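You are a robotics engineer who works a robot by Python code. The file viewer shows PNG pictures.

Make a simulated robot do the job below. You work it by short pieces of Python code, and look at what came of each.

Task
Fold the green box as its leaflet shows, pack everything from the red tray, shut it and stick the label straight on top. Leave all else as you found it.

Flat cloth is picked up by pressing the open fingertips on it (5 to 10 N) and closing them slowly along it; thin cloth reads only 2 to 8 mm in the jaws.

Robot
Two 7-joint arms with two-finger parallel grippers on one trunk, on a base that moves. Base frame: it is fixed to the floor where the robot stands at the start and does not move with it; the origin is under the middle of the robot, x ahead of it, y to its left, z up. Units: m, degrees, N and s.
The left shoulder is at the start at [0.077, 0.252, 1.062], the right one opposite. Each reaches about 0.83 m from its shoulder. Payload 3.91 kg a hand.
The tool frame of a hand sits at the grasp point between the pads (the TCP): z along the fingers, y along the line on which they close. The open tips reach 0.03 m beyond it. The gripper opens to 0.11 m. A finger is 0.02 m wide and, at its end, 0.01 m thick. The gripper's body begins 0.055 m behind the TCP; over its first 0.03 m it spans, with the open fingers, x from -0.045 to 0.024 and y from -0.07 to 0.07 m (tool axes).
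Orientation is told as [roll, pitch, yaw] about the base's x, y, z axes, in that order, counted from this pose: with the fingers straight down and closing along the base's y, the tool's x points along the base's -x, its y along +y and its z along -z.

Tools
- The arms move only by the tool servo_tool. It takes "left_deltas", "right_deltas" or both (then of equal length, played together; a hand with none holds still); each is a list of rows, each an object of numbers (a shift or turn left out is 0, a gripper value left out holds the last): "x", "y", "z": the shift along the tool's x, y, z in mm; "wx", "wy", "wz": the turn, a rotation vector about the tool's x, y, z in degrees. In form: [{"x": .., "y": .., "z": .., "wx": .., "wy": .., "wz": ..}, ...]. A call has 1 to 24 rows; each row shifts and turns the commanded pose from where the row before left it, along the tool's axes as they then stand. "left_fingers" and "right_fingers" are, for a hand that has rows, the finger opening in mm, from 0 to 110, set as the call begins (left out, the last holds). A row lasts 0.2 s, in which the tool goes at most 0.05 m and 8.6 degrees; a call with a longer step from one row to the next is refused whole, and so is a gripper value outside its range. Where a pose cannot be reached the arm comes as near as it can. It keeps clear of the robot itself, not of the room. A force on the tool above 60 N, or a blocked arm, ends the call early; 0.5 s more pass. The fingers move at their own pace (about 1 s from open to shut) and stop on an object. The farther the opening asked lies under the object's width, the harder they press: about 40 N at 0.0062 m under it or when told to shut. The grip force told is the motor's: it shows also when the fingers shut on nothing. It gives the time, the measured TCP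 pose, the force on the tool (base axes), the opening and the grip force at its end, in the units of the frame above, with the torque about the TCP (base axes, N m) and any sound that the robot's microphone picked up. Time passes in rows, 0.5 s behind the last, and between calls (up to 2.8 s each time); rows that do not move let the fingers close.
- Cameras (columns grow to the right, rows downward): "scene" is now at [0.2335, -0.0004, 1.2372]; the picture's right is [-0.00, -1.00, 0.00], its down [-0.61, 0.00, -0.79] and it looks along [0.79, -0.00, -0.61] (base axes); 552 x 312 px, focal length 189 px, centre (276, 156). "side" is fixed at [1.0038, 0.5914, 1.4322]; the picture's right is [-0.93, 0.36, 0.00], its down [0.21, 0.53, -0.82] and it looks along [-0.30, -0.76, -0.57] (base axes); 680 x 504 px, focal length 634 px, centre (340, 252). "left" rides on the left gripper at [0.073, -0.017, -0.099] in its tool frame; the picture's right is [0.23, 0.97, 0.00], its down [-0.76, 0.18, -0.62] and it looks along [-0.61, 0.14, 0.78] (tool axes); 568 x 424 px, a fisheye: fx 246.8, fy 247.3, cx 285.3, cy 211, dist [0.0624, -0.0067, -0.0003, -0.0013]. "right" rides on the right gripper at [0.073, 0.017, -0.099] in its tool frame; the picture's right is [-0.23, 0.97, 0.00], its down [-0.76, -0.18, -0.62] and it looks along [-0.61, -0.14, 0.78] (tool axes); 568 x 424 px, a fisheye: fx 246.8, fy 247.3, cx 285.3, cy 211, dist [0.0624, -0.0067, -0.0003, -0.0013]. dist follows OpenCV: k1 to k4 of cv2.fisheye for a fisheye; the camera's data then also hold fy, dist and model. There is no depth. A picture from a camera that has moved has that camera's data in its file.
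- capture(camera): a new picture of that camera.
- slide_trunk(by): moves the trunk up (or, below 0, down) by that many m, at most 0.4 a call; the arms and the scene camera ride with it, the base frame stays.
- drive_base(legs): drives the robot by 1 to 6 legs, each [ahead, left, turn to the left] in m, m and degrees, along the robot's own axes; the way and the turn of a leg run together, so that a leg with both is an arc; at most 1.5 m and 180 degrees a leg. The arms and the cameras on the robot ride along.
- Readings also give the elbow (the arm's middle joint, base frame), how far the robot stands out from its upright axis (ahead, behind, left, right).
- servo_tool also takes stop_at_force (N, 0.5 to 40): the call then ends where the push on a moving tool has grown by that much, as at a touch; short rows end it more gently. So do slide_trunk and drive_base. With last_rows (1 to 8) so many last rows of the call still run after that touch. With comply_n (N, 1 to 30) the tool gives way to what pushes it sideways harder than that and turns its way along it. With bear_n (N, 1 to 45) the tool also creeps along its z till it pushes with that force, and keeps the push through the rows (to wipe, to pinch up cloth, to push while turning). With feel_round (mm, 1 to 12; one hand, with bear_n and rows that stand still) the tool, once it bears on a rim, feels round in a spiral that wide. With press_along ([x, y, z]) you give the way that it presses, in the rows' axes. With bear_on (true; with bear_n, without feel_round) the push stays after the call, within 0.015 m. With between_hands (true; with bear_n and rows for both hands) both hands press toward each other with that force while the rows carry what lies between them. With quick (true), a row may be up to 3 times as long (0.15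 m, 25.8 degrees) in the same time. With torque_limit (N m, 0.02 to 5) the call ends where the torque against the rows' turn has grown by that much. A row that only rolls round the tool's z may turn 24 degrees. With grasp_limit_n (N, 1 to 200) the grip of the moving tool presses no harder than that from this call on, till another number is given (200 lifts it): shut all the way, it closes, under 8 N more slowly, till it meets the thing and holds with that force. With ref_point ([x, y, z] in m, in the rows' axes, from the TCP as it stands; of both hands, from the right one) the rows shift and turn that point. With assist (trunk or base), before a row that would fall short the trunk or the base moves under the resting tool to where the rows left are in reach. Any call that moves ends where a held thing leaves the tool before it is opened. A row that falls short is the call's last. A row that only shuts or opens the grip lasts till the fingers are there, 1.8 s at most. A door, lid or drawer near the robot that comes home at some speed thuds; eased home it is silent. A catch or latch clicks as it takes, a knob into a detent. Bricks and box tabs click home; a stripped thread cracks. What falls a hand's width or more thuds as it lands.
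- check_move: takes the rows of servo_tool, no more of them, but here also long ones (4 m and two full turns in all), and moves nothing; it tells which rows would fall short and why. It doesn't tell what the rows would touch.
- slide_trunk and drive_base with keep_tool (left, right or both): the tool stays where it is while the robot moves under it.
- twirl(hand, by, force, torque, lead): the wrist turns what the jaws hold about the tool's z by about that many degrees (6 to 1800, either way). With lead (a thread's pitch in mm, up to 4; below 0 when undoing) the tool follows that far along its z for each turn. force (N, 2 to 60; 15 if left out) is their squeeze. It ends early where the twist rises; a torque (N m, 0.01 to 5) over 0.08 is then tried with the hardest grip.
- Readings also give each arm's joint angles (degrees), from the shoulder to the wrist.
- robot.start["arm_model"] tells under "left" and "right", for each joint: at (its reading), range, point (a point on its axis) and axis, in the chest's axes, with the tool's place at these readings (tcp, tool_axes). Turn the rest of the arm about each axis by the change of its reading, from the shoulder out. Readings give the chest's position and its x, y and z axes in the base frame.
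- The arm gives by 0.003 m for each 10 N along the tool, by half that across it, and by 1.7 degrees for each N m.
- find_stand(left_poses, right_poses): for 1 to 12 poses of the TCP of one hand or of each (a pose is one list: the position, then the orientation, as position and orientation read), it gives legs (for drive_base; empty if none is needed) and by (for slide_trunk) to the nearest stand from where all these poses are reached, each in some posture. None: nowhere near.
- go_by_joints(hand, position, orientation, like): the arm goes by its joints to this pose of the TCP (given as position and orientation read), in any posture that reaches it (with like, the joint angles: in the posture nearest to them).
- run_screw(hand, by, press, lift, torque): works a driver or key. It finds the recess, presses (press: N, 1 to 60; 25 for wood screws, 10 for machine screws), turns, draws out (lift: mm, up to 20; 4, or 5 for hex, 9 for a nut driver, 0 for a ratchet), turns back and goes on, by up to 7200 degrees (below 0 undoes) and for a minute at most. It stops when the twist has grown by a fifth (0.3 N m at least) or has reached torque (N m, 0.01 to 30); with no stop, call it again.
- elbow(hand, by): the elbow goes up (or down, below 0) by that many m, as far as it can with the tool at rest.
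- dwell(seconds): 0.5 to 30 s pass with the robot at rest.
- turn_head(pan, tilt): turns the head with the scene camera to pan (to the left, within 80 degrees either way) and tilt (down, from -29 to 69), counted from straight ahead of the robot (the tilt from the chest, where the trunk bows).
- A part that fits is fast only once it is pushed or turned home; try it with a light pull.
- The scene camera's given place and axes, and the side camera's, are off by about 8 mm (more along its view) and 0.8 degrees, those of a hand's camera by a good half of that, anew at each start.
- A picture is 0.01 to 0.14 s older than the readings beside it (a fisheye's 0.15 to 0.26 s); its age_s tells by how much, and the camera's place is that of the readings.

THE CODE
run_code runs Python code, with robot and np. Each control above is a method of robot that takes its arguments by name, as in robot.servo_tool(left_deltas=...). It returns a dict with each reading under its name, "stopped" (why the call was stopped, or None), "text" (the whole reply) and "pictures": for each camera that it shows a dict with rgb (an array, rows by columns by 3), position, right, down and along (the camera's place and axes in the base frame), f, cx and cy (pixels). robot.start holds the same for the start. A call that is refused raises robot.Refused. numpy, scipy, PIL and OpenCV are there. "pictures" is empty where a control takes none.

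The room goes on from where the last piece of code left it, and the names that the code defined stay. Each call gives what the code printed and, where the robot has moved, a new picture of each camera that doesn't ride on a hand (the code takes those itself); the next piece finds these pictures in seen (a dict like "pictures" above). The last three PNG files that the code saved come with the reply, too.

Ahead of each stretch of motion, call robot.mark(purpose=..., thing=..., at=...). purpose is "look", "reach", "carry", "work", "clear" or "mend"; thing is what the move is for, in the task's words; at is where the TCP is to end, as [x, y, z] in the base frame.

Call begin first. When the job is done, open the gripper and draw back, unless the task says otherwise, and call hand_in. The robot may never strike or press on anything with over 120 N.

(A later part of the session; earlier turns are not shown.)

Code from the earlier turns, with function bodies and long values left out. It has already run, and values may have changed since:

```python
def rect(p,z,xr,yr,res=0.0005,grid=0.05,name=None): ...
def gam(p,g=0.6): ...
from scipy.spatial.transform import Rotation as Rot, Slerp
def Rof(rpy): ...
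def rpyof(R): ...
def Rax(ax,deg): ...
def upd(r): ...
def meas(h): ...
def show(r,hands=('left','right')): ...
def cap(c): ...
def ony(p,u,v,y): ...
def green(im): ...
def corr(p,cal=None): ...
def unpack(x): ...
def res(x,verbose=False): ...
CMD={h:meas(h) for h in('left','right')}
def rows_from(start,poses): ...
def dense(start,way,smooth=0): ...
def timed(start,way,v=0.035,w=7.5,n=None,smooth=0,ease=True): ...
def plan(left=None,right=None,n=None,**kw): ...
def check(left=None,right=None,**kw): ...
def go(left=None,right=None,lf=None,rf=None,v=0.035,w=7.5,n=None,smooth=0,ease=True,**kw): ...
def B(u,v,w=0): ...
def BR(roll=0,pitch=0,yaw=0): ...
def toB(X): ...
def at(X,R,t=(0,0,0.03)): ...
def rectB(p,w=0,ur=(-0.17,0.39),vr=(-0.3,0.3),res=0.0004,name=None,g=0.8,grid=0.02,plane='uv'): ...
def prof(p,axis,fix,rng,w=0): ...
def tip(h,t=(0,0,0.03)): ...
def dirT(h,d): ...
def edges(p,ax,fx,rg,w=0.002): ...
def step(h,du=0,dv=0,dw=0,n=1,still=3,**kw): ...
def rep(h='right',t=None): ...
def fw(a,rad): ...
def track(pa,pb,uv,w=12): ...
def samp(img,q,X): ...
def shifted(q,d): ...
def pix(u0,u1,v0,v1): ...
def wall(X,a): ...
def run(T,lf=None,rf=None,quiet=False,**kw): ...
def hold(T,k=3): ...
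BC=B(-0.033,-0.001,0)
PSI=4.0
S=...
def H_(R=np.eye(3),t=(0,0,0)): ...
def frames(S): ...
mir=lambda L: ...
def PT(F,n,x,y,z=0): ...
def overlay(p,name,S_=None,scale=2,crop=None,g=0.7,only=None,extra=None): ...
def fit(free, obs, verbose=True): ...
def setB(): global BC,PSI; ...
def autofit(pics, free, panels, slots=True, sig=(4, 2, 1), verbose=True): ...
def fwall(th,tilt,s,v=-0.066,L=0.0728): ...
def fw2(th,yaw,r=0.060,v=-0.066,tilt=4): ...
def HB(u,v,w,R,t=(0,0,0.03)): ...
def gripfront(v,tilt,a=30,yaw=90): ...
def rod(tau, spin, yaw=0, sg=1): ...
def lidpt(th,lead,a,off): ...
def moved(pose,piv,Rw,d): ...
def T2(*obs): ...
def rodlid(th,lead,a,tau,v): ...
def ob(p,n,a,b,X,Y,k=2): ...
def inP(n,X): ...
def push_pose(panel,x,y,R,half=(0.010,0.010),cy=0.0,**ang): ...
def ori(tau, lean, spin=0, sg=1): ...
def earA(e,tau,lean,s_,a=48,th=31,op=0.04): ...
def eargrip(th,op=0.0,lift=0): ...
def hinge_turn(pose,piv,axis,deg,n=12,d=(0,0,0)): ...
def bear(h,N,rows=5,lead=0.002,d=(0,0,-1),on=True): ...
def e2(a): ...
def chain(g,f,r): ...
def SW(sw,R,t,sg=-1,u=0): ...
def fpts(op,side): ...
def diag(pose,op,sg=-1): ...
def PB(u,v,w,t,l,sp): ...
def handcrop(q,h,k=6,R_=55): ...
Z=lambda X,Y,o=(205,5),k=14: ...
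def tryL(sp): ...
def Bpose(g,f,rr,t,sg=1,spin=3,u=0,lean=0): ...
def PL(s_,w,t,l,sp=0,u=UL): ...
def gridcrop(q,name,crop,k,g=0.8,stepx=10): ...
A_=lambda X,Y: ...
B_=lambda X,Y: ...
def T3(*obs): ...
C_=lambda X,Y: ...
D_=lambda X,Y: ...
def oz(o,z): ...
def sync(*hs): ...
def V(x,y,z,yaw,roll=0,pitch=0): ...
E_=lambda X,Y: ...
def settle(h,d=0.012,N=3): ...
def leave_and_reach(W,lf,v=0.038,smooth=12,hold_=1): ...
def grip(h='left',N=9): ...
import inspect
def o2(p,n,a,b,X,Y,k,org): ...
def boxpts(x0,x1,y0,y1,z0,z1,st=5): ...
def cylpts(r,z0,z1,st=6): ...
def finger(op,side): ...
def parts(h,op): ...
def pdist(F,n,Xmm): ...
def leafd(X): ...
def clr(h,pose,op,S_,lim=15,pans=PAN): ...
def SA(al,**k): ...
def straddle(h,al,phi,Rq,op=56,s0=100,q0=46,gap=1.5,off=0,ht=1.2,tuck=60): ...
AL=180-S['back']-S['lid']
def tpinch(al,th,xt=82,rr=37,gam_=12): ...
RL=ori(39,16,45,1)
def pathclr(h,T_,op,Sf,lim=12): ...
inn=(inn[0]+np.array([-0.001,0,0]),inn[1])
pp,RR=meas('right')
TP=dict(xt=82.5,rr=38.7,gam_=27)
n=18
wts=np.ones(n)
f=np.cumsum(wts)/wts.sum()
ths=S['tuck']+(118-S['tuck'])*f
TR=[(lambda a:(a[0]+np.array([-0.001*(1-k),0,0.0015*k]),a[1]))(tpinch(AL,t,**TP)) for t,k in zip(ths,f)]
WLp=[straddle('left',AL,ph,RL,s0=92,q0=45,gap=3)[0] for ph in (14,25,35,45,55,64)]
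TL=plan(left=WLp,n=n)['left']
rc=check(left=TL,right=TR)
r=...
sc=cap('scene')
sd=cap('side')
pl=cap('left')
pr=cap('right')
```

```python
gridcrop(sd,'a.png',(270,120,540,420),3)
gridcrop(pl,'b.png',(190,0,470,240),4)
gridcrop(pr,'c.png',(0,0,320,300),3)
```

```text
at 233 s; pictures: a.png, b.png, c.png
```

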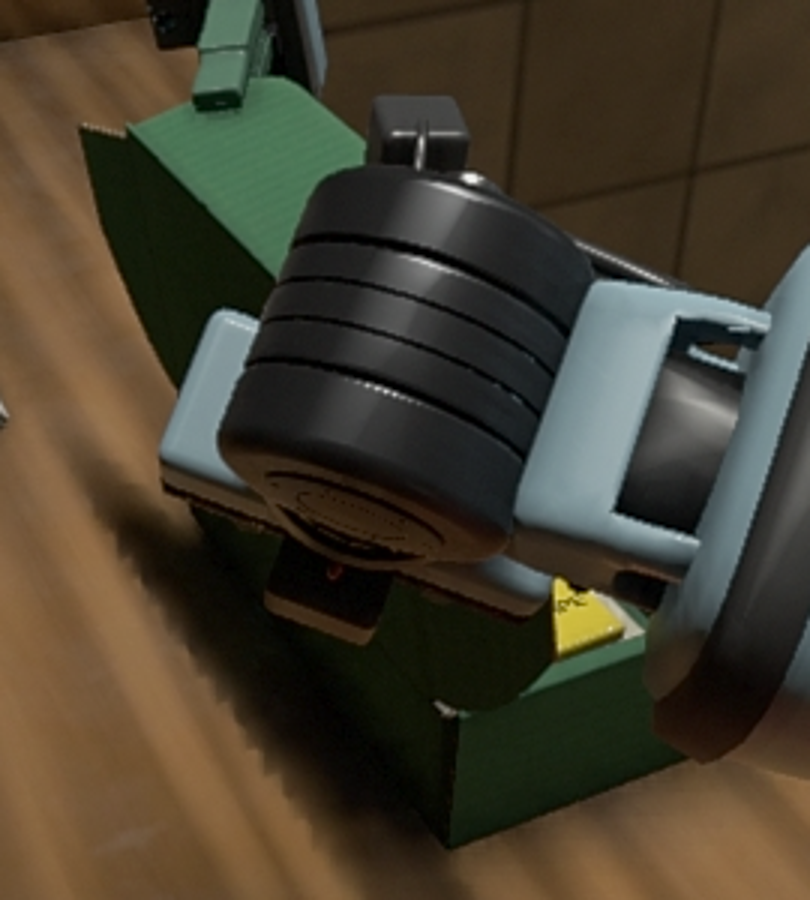

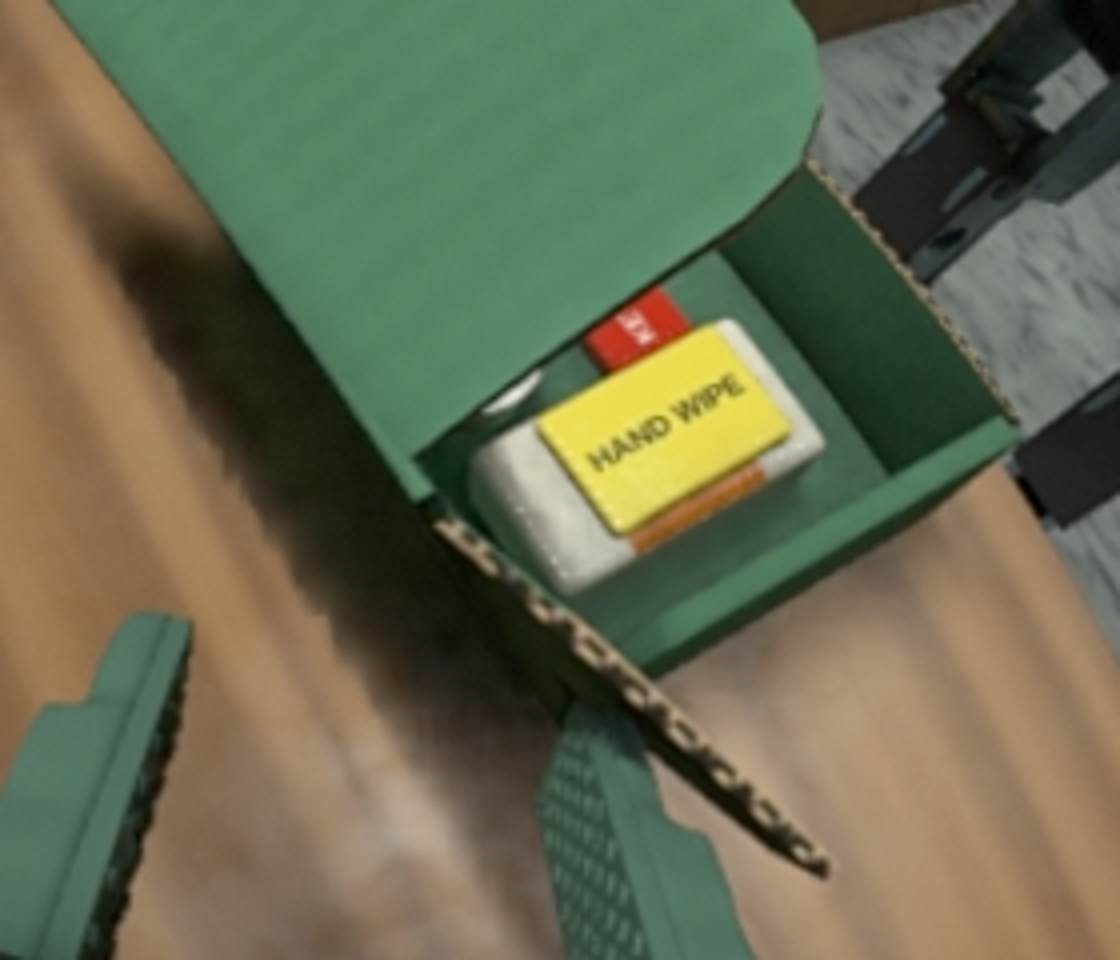

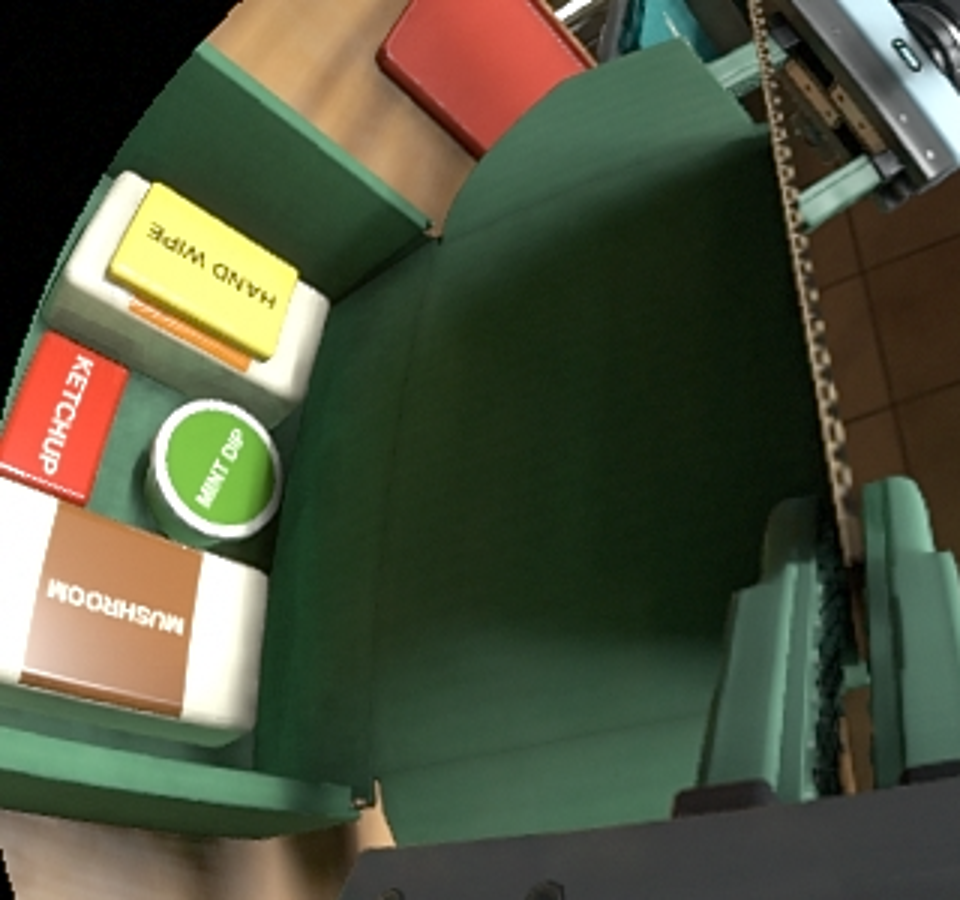

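```python
Sold=dict(S); S.update(tuck=95,flapL=25,psi=5)
A=(6,(185,80)); Bq=(3,(270,120)); C=(4,(190,0)); D=(3,(0,0))
obs=[o2(sc,'front',120,73,243,706,*A),o2(sc,'front',-120,73,833,648,*A),o2(sc,'base',-77,120,277,753,*A),o2(sc,'base',-77,-120,808,706,*A),
 o2(sc,'flapL',121,64.3,67,207,*A),o2(sc,'flapL',66,64.3,102,303,*A),o2(sc,'lid',-108.7,149,207,98,*A),o2(sc,'lid',108.7,149,778,61,*A),o2(sc,'lid',-108.7,0,275,380,*A),o2(sc,'lid',108.7,0,748,340,*A),
 o2(sc,'tuck',0,66.5,520,176,*A),
 o2(sd,'base',77,121,452,848,*Bq),o2(sd,'outL',76.5,74,458,714,*Bq),o2(sd,'flapR',-121,64.3,80,127,*Bq),o2(sd,'lid',108.7,149,128,127,*Bq),
 o2(pl,'flapL',121,64.3,828,872,*C),o2(pl,'lid',-108.7,149,422,498,*C),o2(pl,'front',120,73,1020,424,*C),
 o2(pr,'flapL',121,64.3,682,40,*D),o2(pr,'lid',-108.7,0,440,238,*D),o2(pr,'lid',108.7,0,377,779,*D)]
fit(['x','y','z','psi','roll','pitch','back','lid','tuck','flapL','flapR'],obs)
overlay(sc,'a.png',S,5,(185,80,345,215)); overlay(pl,'b.png',S,1.6); overlay(pr,'c.png',S,1.6)
r=robot.dwell(seconds=0.5) if False else None
```

```text
{'x': np.float64(0.6634), 'y': np.float64(0.0055), 'z': np.float64(0.8525), 'psi': np.float64(4.3179), 'roll': np.float64(-0.1123), 'pitch': np.float64(2.0727), 'back': np.float64(87.5594), 'lid': np.float64(-7.6663), 'tuck': np.float64(90.428), 'flapL': np.float64(15.9934), 'flapR': np.float64(-0.4773)} res [ 0.4 -1.1  0.8  0.4  1.1  0.7 -0.4  1.2  0.2 -1.3  1.6  1.2  1.6  0.3 -0.   0.4  2.7  1.  -1.1  2.1 -1.8  0.1 -0.8  0.3 -0.2 -0.4 -0.4 -0.9 -2.
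  1.   1.3  1.1  0.7 -0.1  0.5 -0.1  2.8 -0.8  0.1  3.5 -0.8 -0.6]
at 233 s; pictures: a.png, b.png, c.png
```

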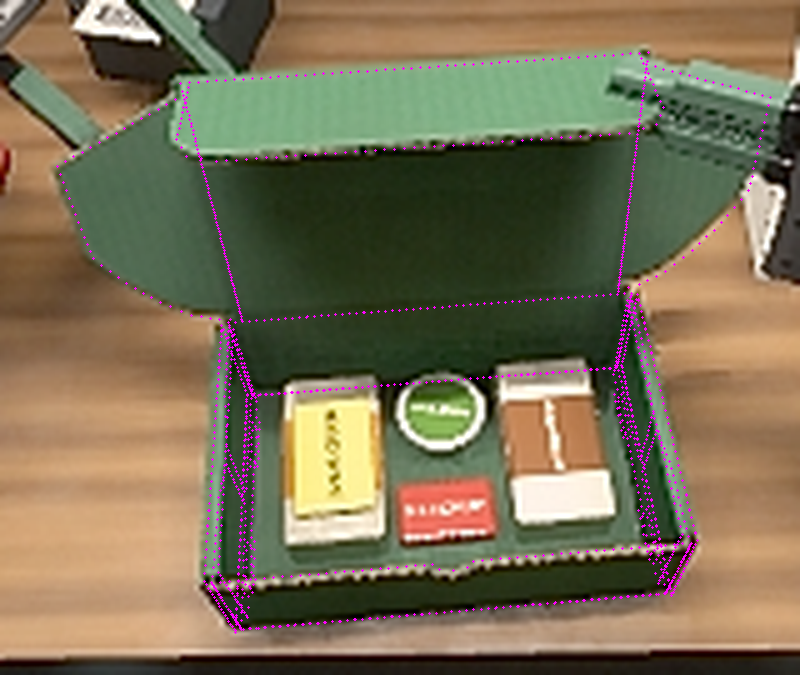

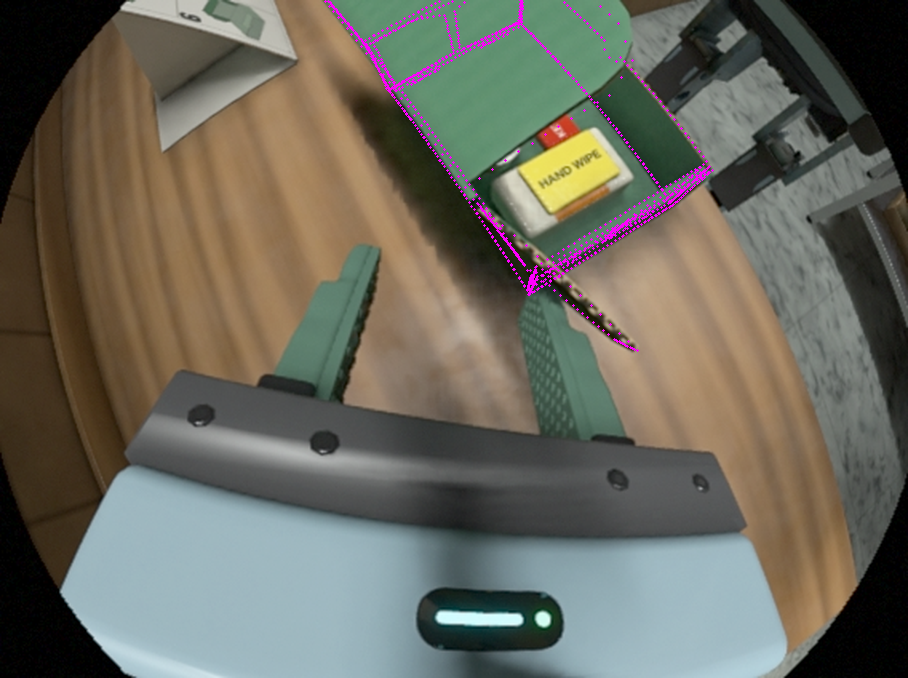

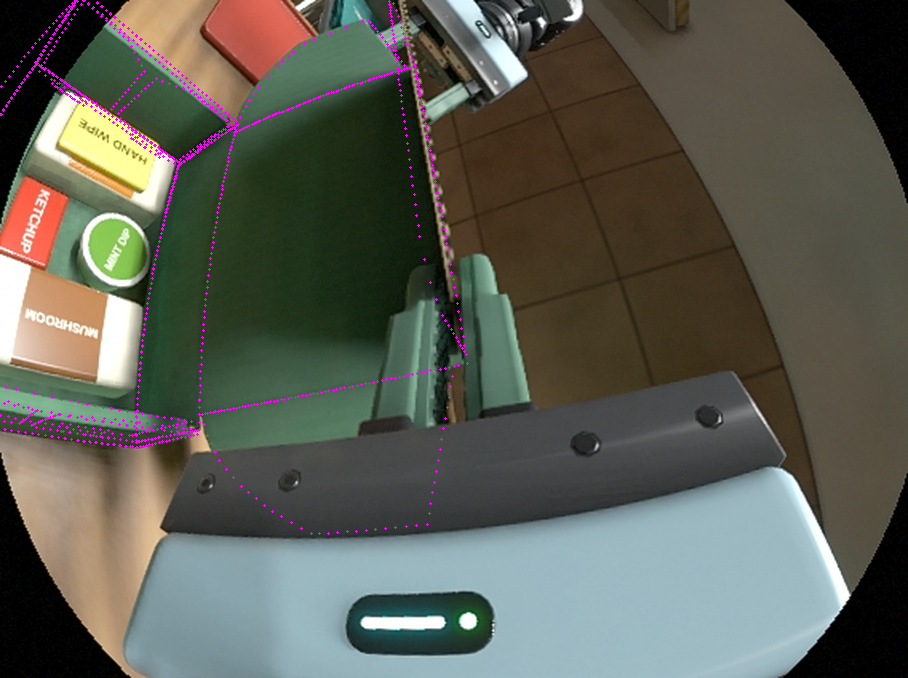

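```python
r=upd(robot.dwell(seconds=1.0)); show(r,('left','right'))
for h in ('left','right'):
    pp,RR=meas(h); print(h,'tip in lid',inP('lid',pp+RR@[0,0,.03]),'tuck',inP('tuck',pp+RR@[0,0,.03]))
F=frames(S); pp,RR=meas('left'); X=pp*1000+finger(56,1)@RR.T; d=pdist(F,'flapL',X); print(d.min(),inP('flapL',X[d.argmin()]/1000))
pp,RR=meas('right'); print(F['tuck'][:3,:3].T@RR)
```

```text
t 234.4 stopped: None
  left [0.7912, 0.1521, 1.0463] [-17.2, 38.0, 42.0] F [0.6, 0.1, -1.0] T [-0.05, -0.05, 0.02] open 0.0565 0.1 q [91.3, 39.3, -67.6, 83.2, -65.6, 85.5, -90.1] elb [0.5859, 0.4439, 1.1409]
  right [0.7372, -0.0998, 1.0818] [84.4, 10.8, -29.6] F [-1.2, 0.3, -1.5] T [-0.3, 0.17, 0.18] open 0.0025 20.0 q [114.3, 58.1, -119.6, 125.7, -76.2, -17.5, -102.9] elb [0.518, -0.5231, 1.2192]
  >> stops so far: 1, the hardest at 61 N
left tip in lid [-118.4  109.9  -25.4] tuck [-118.4  -25.1   39.3]
right tip in lid [ 85.9 153.3  33.1] tuck [85.9 33.1 -4.6]
1.2330330568215968 [100.1  30.3  -1.2]
[[-0.5478  0.025  -0.8363]
 [ 0.8364 -0.0057 -0.548 ]
 [-0.0185 -0.9997 -0.0178]]
at 234 s; pictures: scene, side
```

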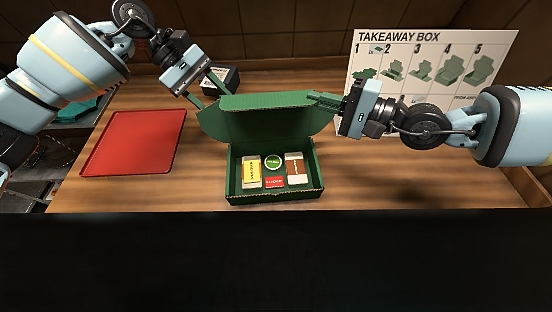

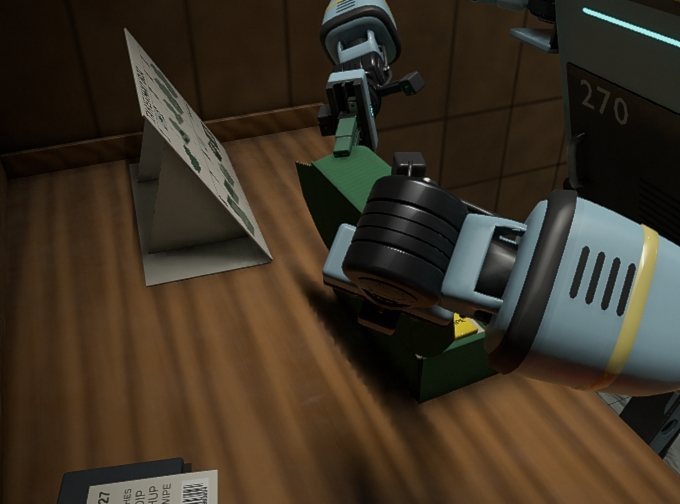

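```python
Sfit=dict(S)
S.update(pitch=0,roll=0,z=0.8512,x=S['x']-0.0005); setB(); print(PSI,BC)
AL=180-S['back']-S['lid']; print('alpha',AL)
F0=frames(Sfit); F1=frames(S); D_=F1['tuck']@np.linalg.inv(F0['tuck']); pp,RR=meas('right')
print('shift of the pinch if box flat',(D_@np.append(pp*1000,1))[:3]-pp*1000)
for o,op in [((39,11,45),76),((48,11,50),76),((55,11,55),76),((55,11,55),70)]:
    print(o,op); Rq=ori(*o,1)
    for phi in (16,40,65,90,108):
        ps,q,g,rb=straddle('left',AL,phi,Rq,op=op,s0=90,q0=53,gap=3)
        print('  ',phi,'q',round(q,1),'gap',round(g,1),np.round(rb),clr('left',ps,op,dict(flapL=phi)))
```

```text
4.317886359661406 [0.6629 0.0055 0.851 ]
alpha 100.10694616311284
shift of the pinch if box flat [-8.7712 -1.0751  0.714 ]
(39, 11, 45) 76
   16 q 53 gap 47.5 [132.   8.] {'f+:flapL': 1.2}
   40 q 53 gap 26.1 [134.   2.] {'f+:flapL': 1.2}
   65 q 53 gap 7.2 [132. -13.] {'f+:flapL': 1.2, 'f-:lid': 8.4, 'f-:tuck': 9.8, 'f-:flapL': 9.1}
   90 q 50.1 gap 3 [131. -34.] {'f+:flapL': 1.2, 'f-:lid': 4.2, 'f-:tuck': 4.6}
   108 q 51.2 gap 3 [131. -50.] {'f+:flapL': 1.2, 'f-:lid': 4.2, 'f-:tuck': 4.6}
(48, 11, 50) 76
   16 q 53 gap 52.6 [135.  19.] {'f+:flapL': 1.2}
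   40 q 53 gap 31.7 [136.  13.] {'f+:flapL': 1.2}
   65 q 53 gap 13.2 [134.  -3.] {'f+:flapL': 1.2, 'f-:lid': 14.4, 'f-:flapL': 14.5}
   90 q 53 gap 4.8 [133. -24.] {'f+:flapL': 1.2, 'f-:lid': 6.0, 'f-:tuck': 6.4, 'f-:flapL': 10.2}
   108 q 53 gap 5.9 [133. -40.] {'f+:flapL': 1.2, 'f-:lid': 7.1, 'f-:tuck': 7.5}
(55, 11, 55) 76
   16 q 53 gap 57.3 [133.  29.] {'f+:flapL': 1.2}
   40 q 53 gap 36.5 [135.  22.] {'f+:flapL': 1.2}
   65 q 53 gap 19.0 [133.   5.] {'f+:flapL': 1.2}
   90 q 53 gap 9.2 [131. -15.] {'f+:flapL': 1.2, 'f-:lid': 10.4, 'f-:tuck': 13.3, 'f-:flapL': 10.7}
   108 q 53 gap 10.1 [132. -32.] {'f+:flapL': 1.2, 'f-:lid': 11.3, 'f-:tuck': 11.6, 'f-:flapL': 14.8}
(55, 11, 55) 70
   16 q 53 gap 52.3 [131.  31.] {'f+:flapL': 1.2}
   40 q 53 gap 31.6 [132.  24.] {'f+:flapL': 1.2}
   65 q 53 gap 14.1 [131.   7.] {'f+:flapL': 1.2}
   90 q 53 gap 4.2 [129. -13.] {'f+:flapL': 1.2, 'f-:lid': 5.4, 'f-:tuck': 12.6, 'f-:flapL': 5.7}
   108 q 53 gap 5.1 [129. -30.] {'f+:flapL': 1.2, 'f-:lid': 6.3, 'f-:tuck': 6.9, 'f-:flapL': 8.8}
at 234 s; pictures: none, as the robot has not moved
```

```python
RL=ori(45,11,48,1)
pL=straddle('left',AL,16,RL,op=76,s0=88,q0=53,off=3)[0]
pR=(CMD['right'][0]+np.array([-0.006,-0.001,-0.0025]),Rax([0,1,0],-1.2)@Rax([1,0,0],-0.7)@CMD['right'][1])
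print(toB(pL[0])*1000,toB(CMD['left'][0])*1000)
rc=check(left=[pL],right=[pR])
if 'every row' in rc['text']:
    robot.mark(purpose='mend',thing='green box (seat it again) and left dust flap',at=list(np.round(pL[0],3)))
    r=run(hold(plan(left=[pL],right=[pR],n=4),2),lf=76,rf=0,grasp_limit_n=40)
    sc=cap('scene'); pl=cap('left'); pr=cap('right')
    overlay(sc,'a.png',S,5,(185,80,345,215)); overlay(pl,'b.png',S,1.6)
```

```text
[133.6717 161.9098 188.1986] [138.3443 135.6023 195.4   ]
every row is in reach
  err left [ 2.   0.4 -0.1] [0.1 0.3 0. ]
  err right [1.9 1.5 1.4] [-0.7  0.2  0.7]
t 235.7 stopped: None
  left [0.786, 0.1774, 1.0391] [-24.6, 40.2, 47.9] F [0.2, -0.6, -0.4] T [0.01, 0.0, 0.0] open 0.0763 0.0 q [85.2, 48.6, -64.1, 92.3, -65.5, 73.9, -86.3] elb [0.5462, 0.484, 1.1316]
  right [0.7309, -0.1001, 1.0817] [84.6, 9.5, -29.5] F [-1.5, 0.2, 3.0] T [-0.11, 0.02, 0.24] open 0.0021 19.2 q [114.5, 58.5, -120.4, 126.9, -74.6, -18.4, -106.5] elb [0.5114, -0.5222, 1.2184]
  >> left joints allow a turn about the tool's z of: [90.0, -300.0]
  >> right joints allow a turn about the tool's z of: [360.0, -70.0]
  >> stops so far: 1, the hardest at 61 N
at 236 s; pictures: scene, side, a.png, b.png
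```

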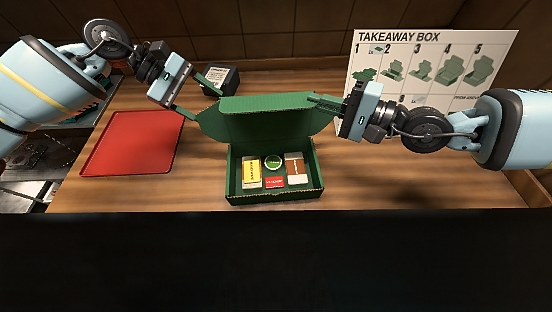

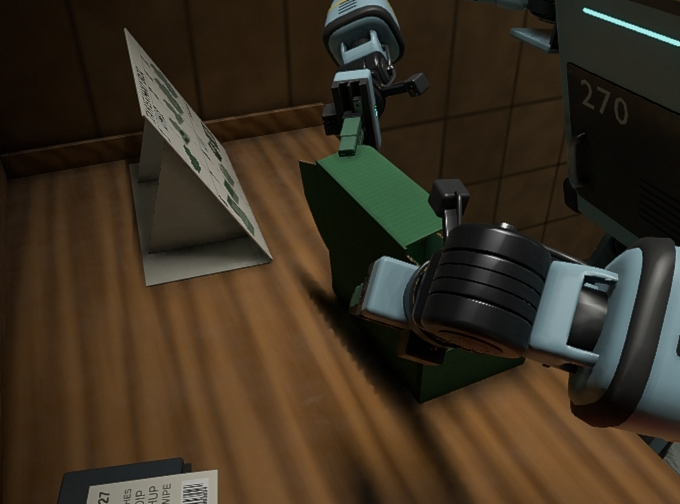

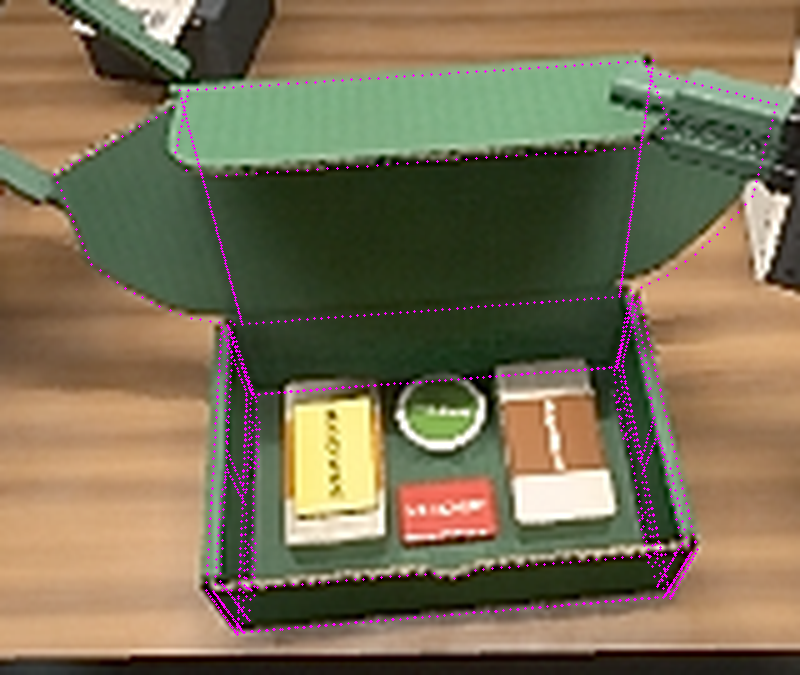

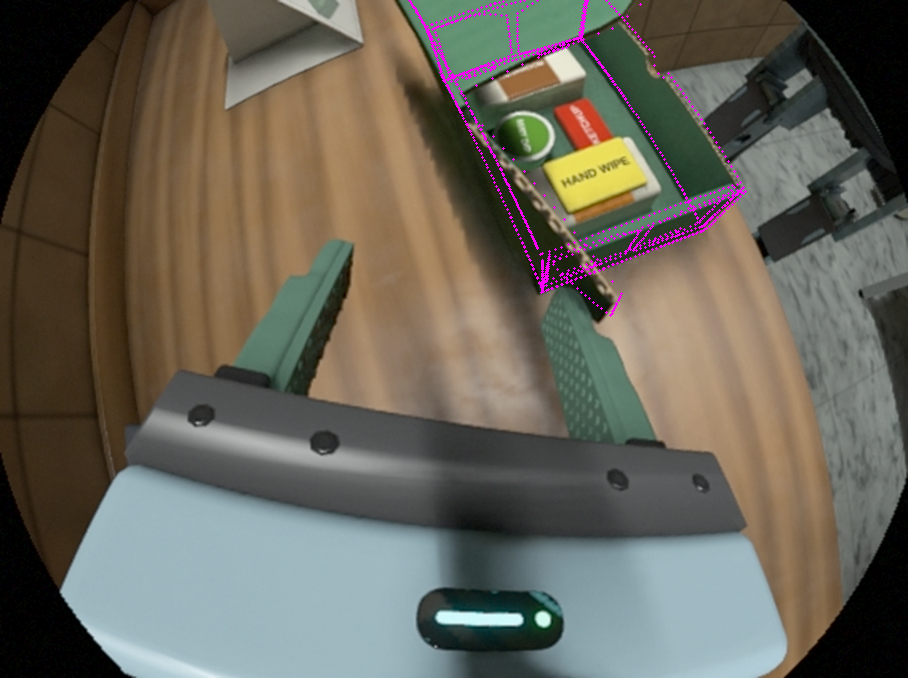

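```python
WLp=[straddle('left',AL,ph,RL,op=76,s0=88,q0=52,gap=3)[0] for ph in (18,28,38,48,58)]
robot.mark(purpose='work',thing='left dust flap',at=list(np.round(WLp[-1][0],3)))
r=run(hold(plan(left=WLp,v=0.008),2))
show(r,('right',))
sc=cap('scene'); pl=cap('left'); S2={**S,'flapL':58}
overlay(sc,'a.png',S2,5,(185,80,345,215)); overlay(pl,'b.png',S2,1.6)
```

```text
err left [ 0.2  0.6 -0.4] [ 0.2  0.2 -0.2]
t 237.6 stopped: None
  left [0.7489, 0.1564, 1.0455] [-24.6, 40.0, 47.7] F [0.9, 2.2, -0.9] T [0.07, -0.04, -0.11] open 0.0764 0.1 q [84.4, 50.8, -64.2, 102.0, -67.2, 70.5, -79.7] elb [0.5371, 0.4922, 1.1287]
  >> left joints allow a turn about the tool's z of: [90.0, -290.0]
  >> stops so far: 1, the hardest at 61 N
t 237.6 stopped: None
  right [0.7305, -0.0998, 1.0817] [84.7, 9.5, -29.4] F [-1.4, -0.3, 2.9] T [-0.08, 0.02, 0.34] open 0.0021 18.9 q [114.3, 58.6, -120.2, 126.9, -75.2, -18.2, -105.8] elb [0.5175, -0.5236, 1.2166]
  >> left joints allow a turn about the tool's z of: [90.0, -290.0]
  >> stops so far: 1, the hardest at 61 N
at 238 s; pictures: scene, side, a.png, b.png
```

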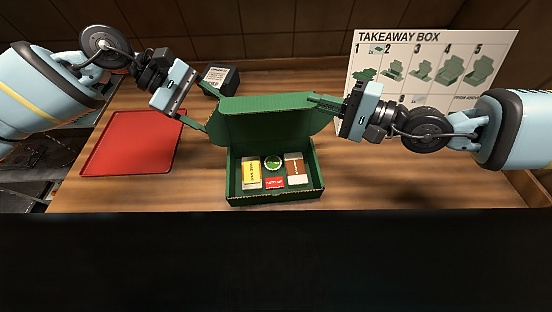

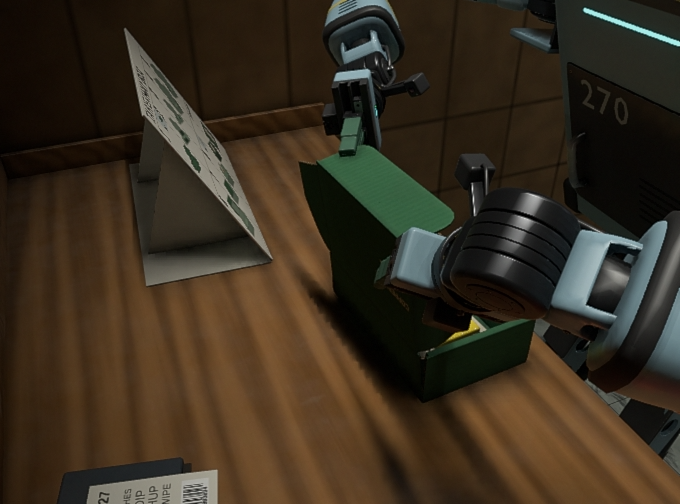

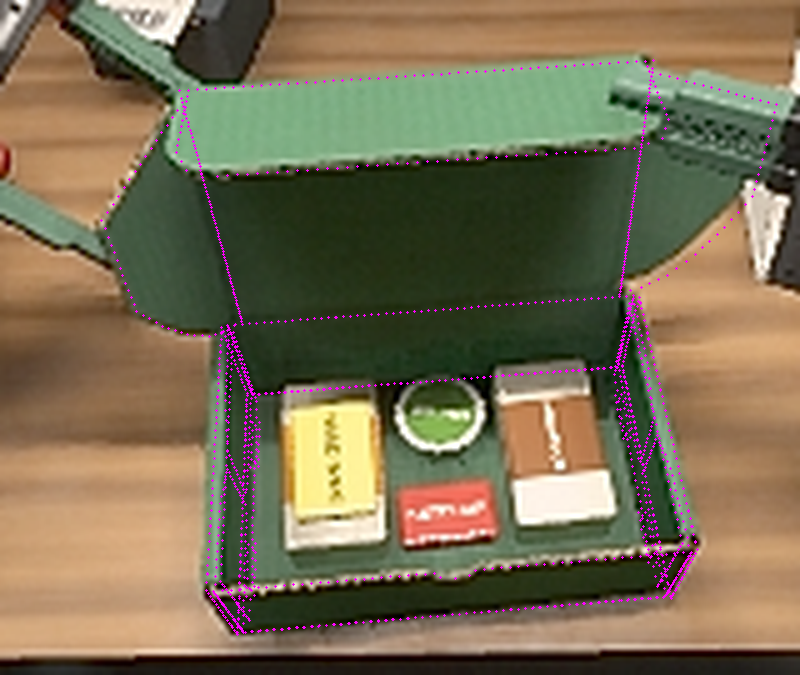

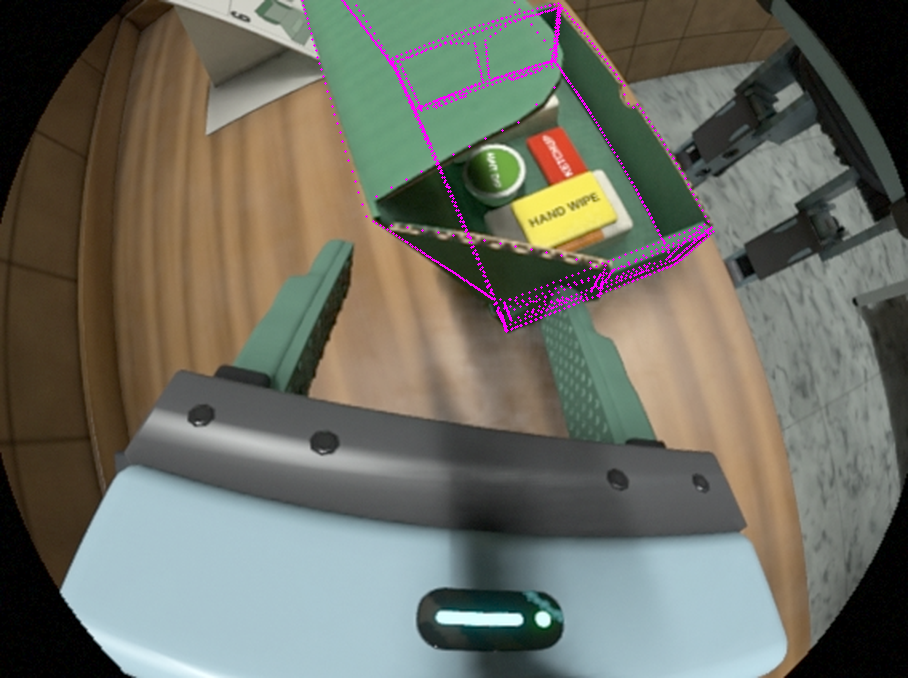

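```python
WLp=[straddle('left',AL,ph,RL,op=76,s0=88,q0=52,gap=3)[0] for ph in (68,78,88,96,104,112)]
print(clr('left',WLp[-1],76,dict(flapL=112)))
rc=check(left=WLp)
if 'every row' in rc['text']:
    robot.mark(purpose='work',thing='left dust flap',at=list(np.round(WLp[-1][0],3)))
    r=run(hold(plan(left=WLp,v=0.009),2))
    show(r,('right',))
    sc=cap('scene'); pl=cap('left'); S2={**S,'flapL':112}
    overlay(sc,'a.png',S2,5,(185,80,345,215)); overlay(pl,'b.png',S2,1.6)
```

```text
{'f+:flapL': 1.2, 'f-:lid': 7.0, 'f-:tuck': 7.4}
every row is in reach
  err left [ 1.  -0.6 -1.1] [ 0.2  0.3 -0.2]
t 239.5 stopped: None
  left [0.7427, 0.1094, 1.0454] [-24.5, 40.1, 47.7] F [-0.6, 1.0, -0.4] T [0.03, -0.01, -0.07] open 0.0763 0.0 q [85.3, 45.9, -65.7, 104.2, -71.3, 67.6, -72.9] elb [0.5562, 0.4738, 1.1269]
  >> left joints allow a turn about the tool's z of: [100.0, -290.0]
  >> stops so far: 1, the hardest at 61 N
t 239.5 stopped: None
  right [0.7316, -0.1017, 1.081] [84.6, 9.3, -29.9] F [0.0, 0.6, 3.0] T [-0.15, 0.01, 0.01] open 0.0021 18.5 q [114.7, 58.6, -120.7, 127.0, -73.6, -18.7, -107.3] elb [0.5156, -0.5213, 1.2174]
  >> left joints allow a turn about the tool's z of: [100.0, -290.0]
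  >> stops so far: 1, the hardest at 61 N
at 240 s; pictures: scene, side, a.png, b.png
```

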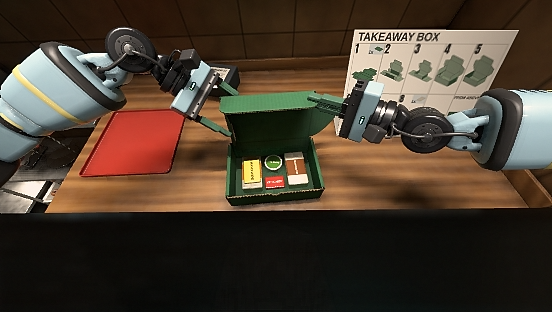

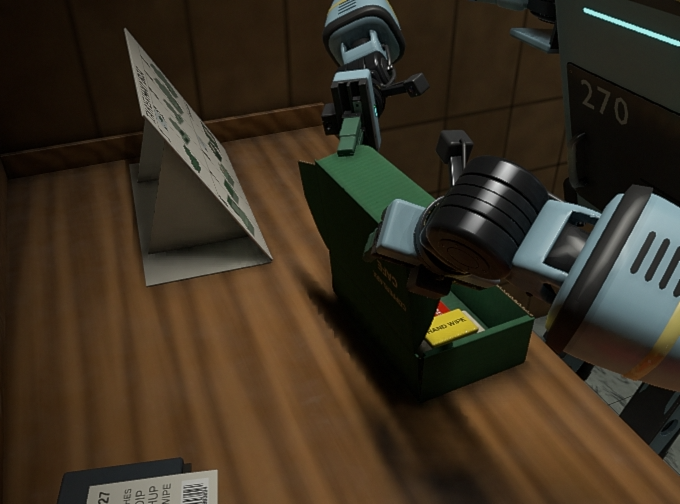

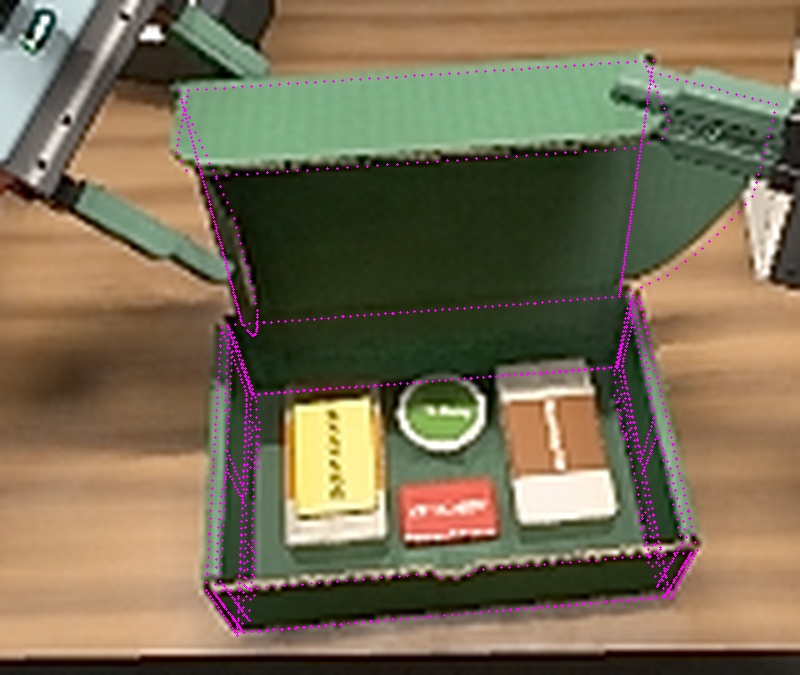

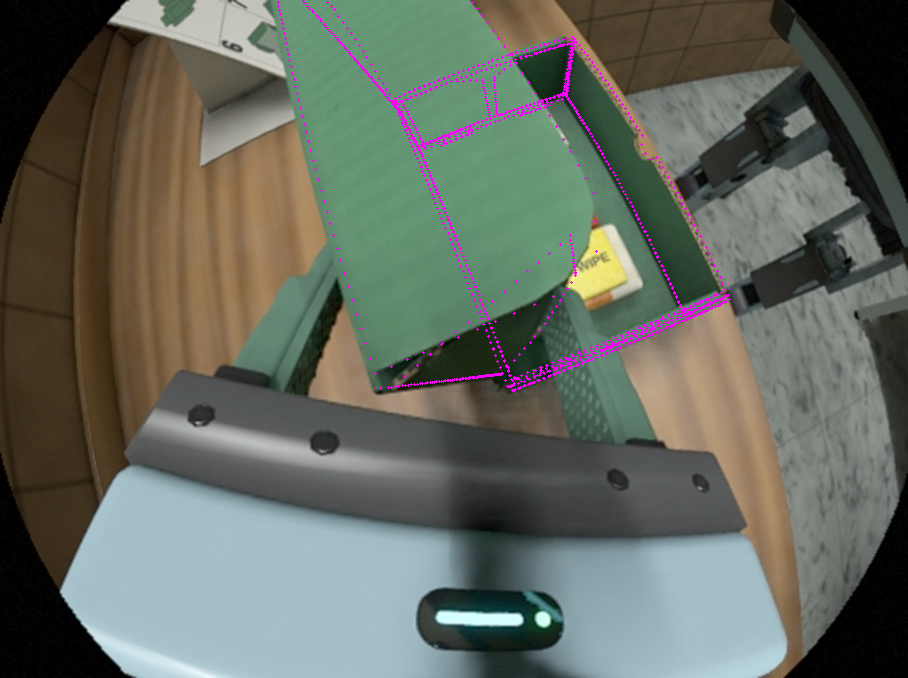

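```python
pp,RR=meas('right'); tp=pp+RR@[0,0,.03]; F=frames(S)
ax=F['tuck'][:3,0]; nt=-RR[:,1]; ax=ax-nt*(ax@nt); ax/=np.linalg.norm(ax); yt=np.cross(nt,ax)
th0=np.degrees(np.arctan2(yt@F['lid'][:3,2],yt@F['lid'][:3,1])); print('tuck now',th0,'model',inP('tuck',tp),ax)
piv=tp-yt*0.0335; print(piv,PT(F,'tuck',86,0))
axr=F['tuck'][:3,0]
def tk(th): return moved(CMD['right'],piv,Rax(axr,th-th0),np.zeros(3))
TR=[CMD['right']]*3+timed(CMD['right'],[tk(t) for t in np.linspace(th0,120,6)[1:]],w=6.5)
TR+= [TR[-1]]+timed(TR[-1],[tk(t) for t in np.linspace(120,64,10)[1:]],w=7.5)
WLp=[straddle('left',AL,ph,RL,op=76,s0=88,q0=50,gap=4)[0] for ph in (100,88,76,64,50)]
TL=plan(left=WLp,v=0.012)['left']; print(len(TL),len(TR)); TL+=[TL[-1]]*(len(TR)-len(TL))
print(clr('right',tk(120),2,dict(tuck=120),20))
rc=check(left=TL,right=TR)
if 'every row' in rc['text']:
    robot.mark(purpose='work',thing="the lid's tuck",at=list(np.round(TR[-1][0],3)))
    r=run({'left':TL,'right':TR})
    sc=cap('scene'); pl=cap('left'); pr=cap('right'); S2={**S,'flapL':56,'tuck':64}
    overlay(sc,'a.png',S2,5,(185,70,345,215)); overlay(pl,'b.png',S2,1.6); overlay(pr,'c.png',S2,1.6)
```

```text
tuck now 89.38903004077694 model [87.1 29.6 -3.1] [ 0.0729 -0.9973 -0.0124]
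[ 0.7789 -0.0731  1.072 ] [ 0.7746 -0.0723  1.0702]
6 19
{'f+:lid': 20.0, 'f+:tuck': 0.0, 'f-:lid': 14.0, 'f-:tuck': 1.5, 'body:flapR': 14.7}
every row is in reach
  err left [-0.3  1.1 -1.1] [-0.   0.4 -0.1]
  err right [ 3.2 -0.4 -0.6] [-0.9  0.1  0.4]
t 243.7 stopped: None
  left [0.7559, 0.1611, 1.0443] [-24.6, 40.3, 47.8] F [-0.9, 0.6, 0.4] T [0.02, -0.01, 0.02] open 0.076 0.1 q [84.6, 50.4, -64.6, 100.0, -66.6, 70.9, -81.1] elb [0.539, 0.4921, 1.1347]
  right [0.7407, -0.1014, 1.1011] [68.2, 29.6, -35.7] F [-0.5, 0.6, 1.1] T [-0.24, -0.05, -0.04] open 0.002 19.1 q [125.2, 57.1, -120.5, 124.5, -54.6, 0.8, -95.1] elb [0.517, -0.5188, 1.2605]
  >> left joints allow a turn about the tool's z of: [90.0, -290.0]
  >> right joints allow a turn about the tool's z of: [360.0, -180.0]
  >> stops so far: 1, the hardest at 61 N
at 244 s; pictures: scene, side, a.png, b.png, c.png
```

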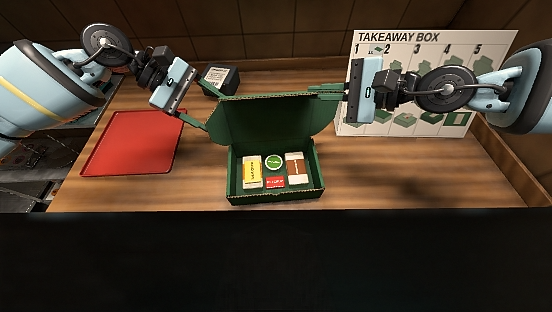

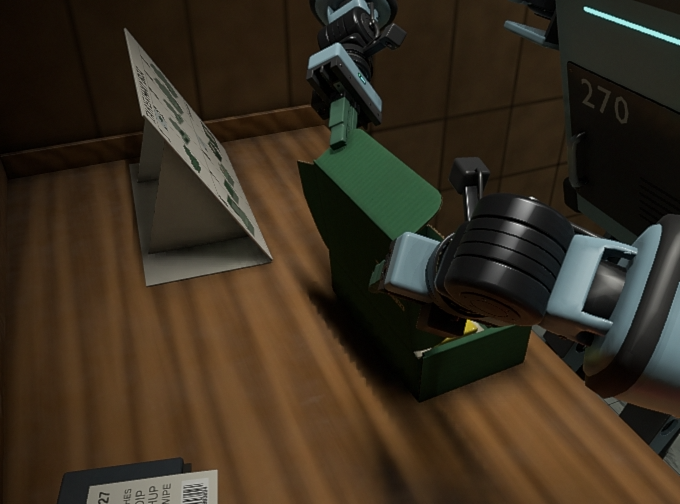

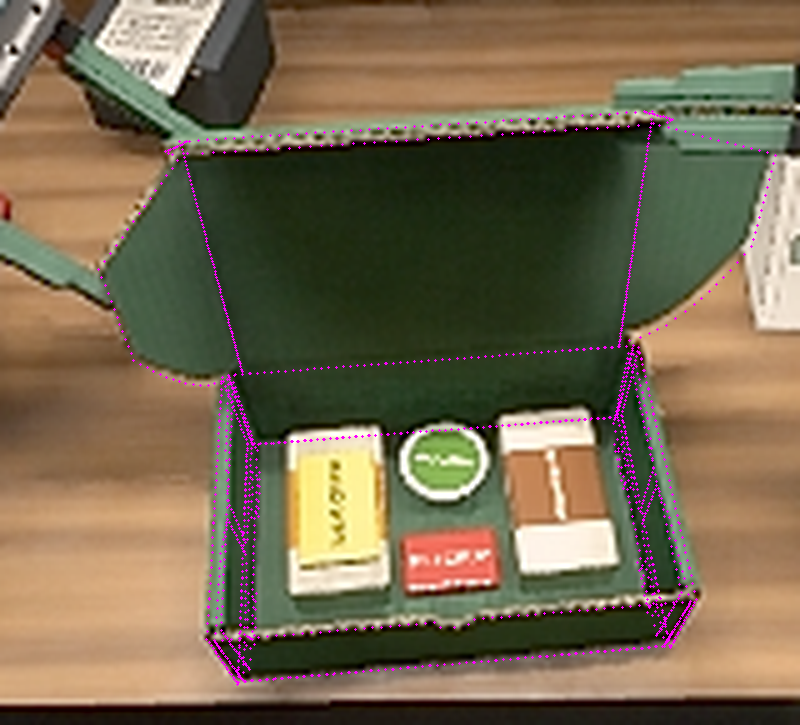

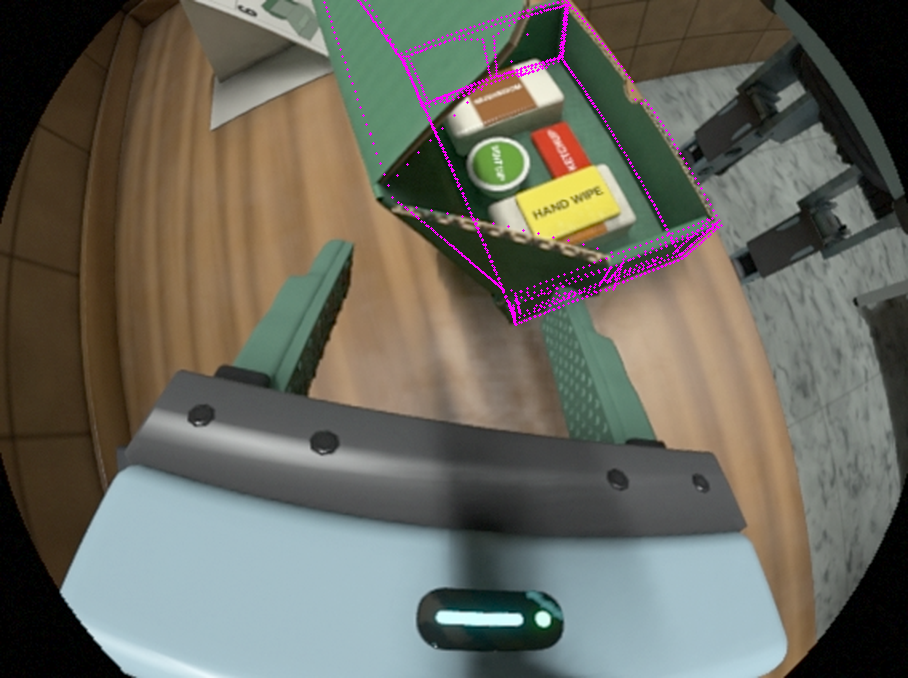

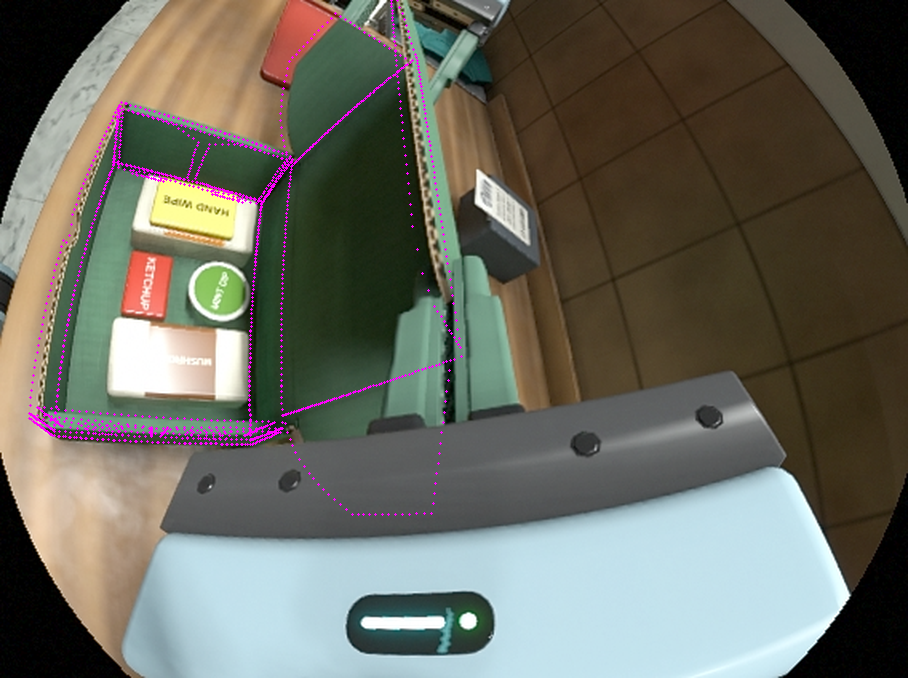

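```python
S.update(flapL=55,tuck=62,flapR=0)
def fpinch(al,phi,s0=98,q0=42,gam_=52):
    F=frames({**S,**SA(al),'flapR':phi}); T_=F['flapR']; es,eq=-T_[:3,0],T_[:3,1]; g=np.radians(gam_)
    z=-(es*np.cos(g)+eq*np.sin(g)); x=es*np.sin(g)-eq*np.cos(g); Rq=np.c_[x,np.cross(z,x),z]
    return at(PT(F,'flapR',-s0,q0),Rq)
AL=102
for g_ in (50,55,60):
  for s0 in (98,88):
    print(g_,s0,[ {k:v for k,v in clr('right',fpinch(104,ph,s0,42,g_),2,SA(104,flapR=ph),18).items() if 'flapR' not in k} for ph in (60,90,100,110)])
FP=dict(s0=92,q0=42,gam_=55)
pre=fpinch(AL,0,s0=92+24,q0=42+40,gam_=55)
c0=CMD['right']; out=(c0[0]-c0[1][:,2]*0.045,c0[1])
mid=at(PT(frames({**S,**SA(AL)}),'lid',185,150,15),Slerp([0,1],Rot.from_matrix([c0[1],pre[1]]))(0.65).as_matrix())
WR=[out,mid,pre]
T=plan(right=WR,v=0.03,smooth=8); print(len(T['right'])); pathclr('right',T['right'],30,SA(AL),14)
check(right=WR+[fpinch(104,ph,**FP) for ph in (0,30,60,80,95,110)])
```

```text
50 98 [{}, {}, {}, {'body:tuck': 9.3}]
50 88 [{}, {}, {}, {'body:tuck': 16.7}]
55 98 [{}, {}, {}, {'body:tuck': 16.6}]
55 88 [{}, {}, {}, {}]
60 98 [{}, {}, {}, {}]
60 88 [{}, {}, {}, {}]
12
   right 0 [ 74. -98. 246.] {'f+:tuck': 11.7}
every row is in reach
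at 244 s; pictures: scene, side
```

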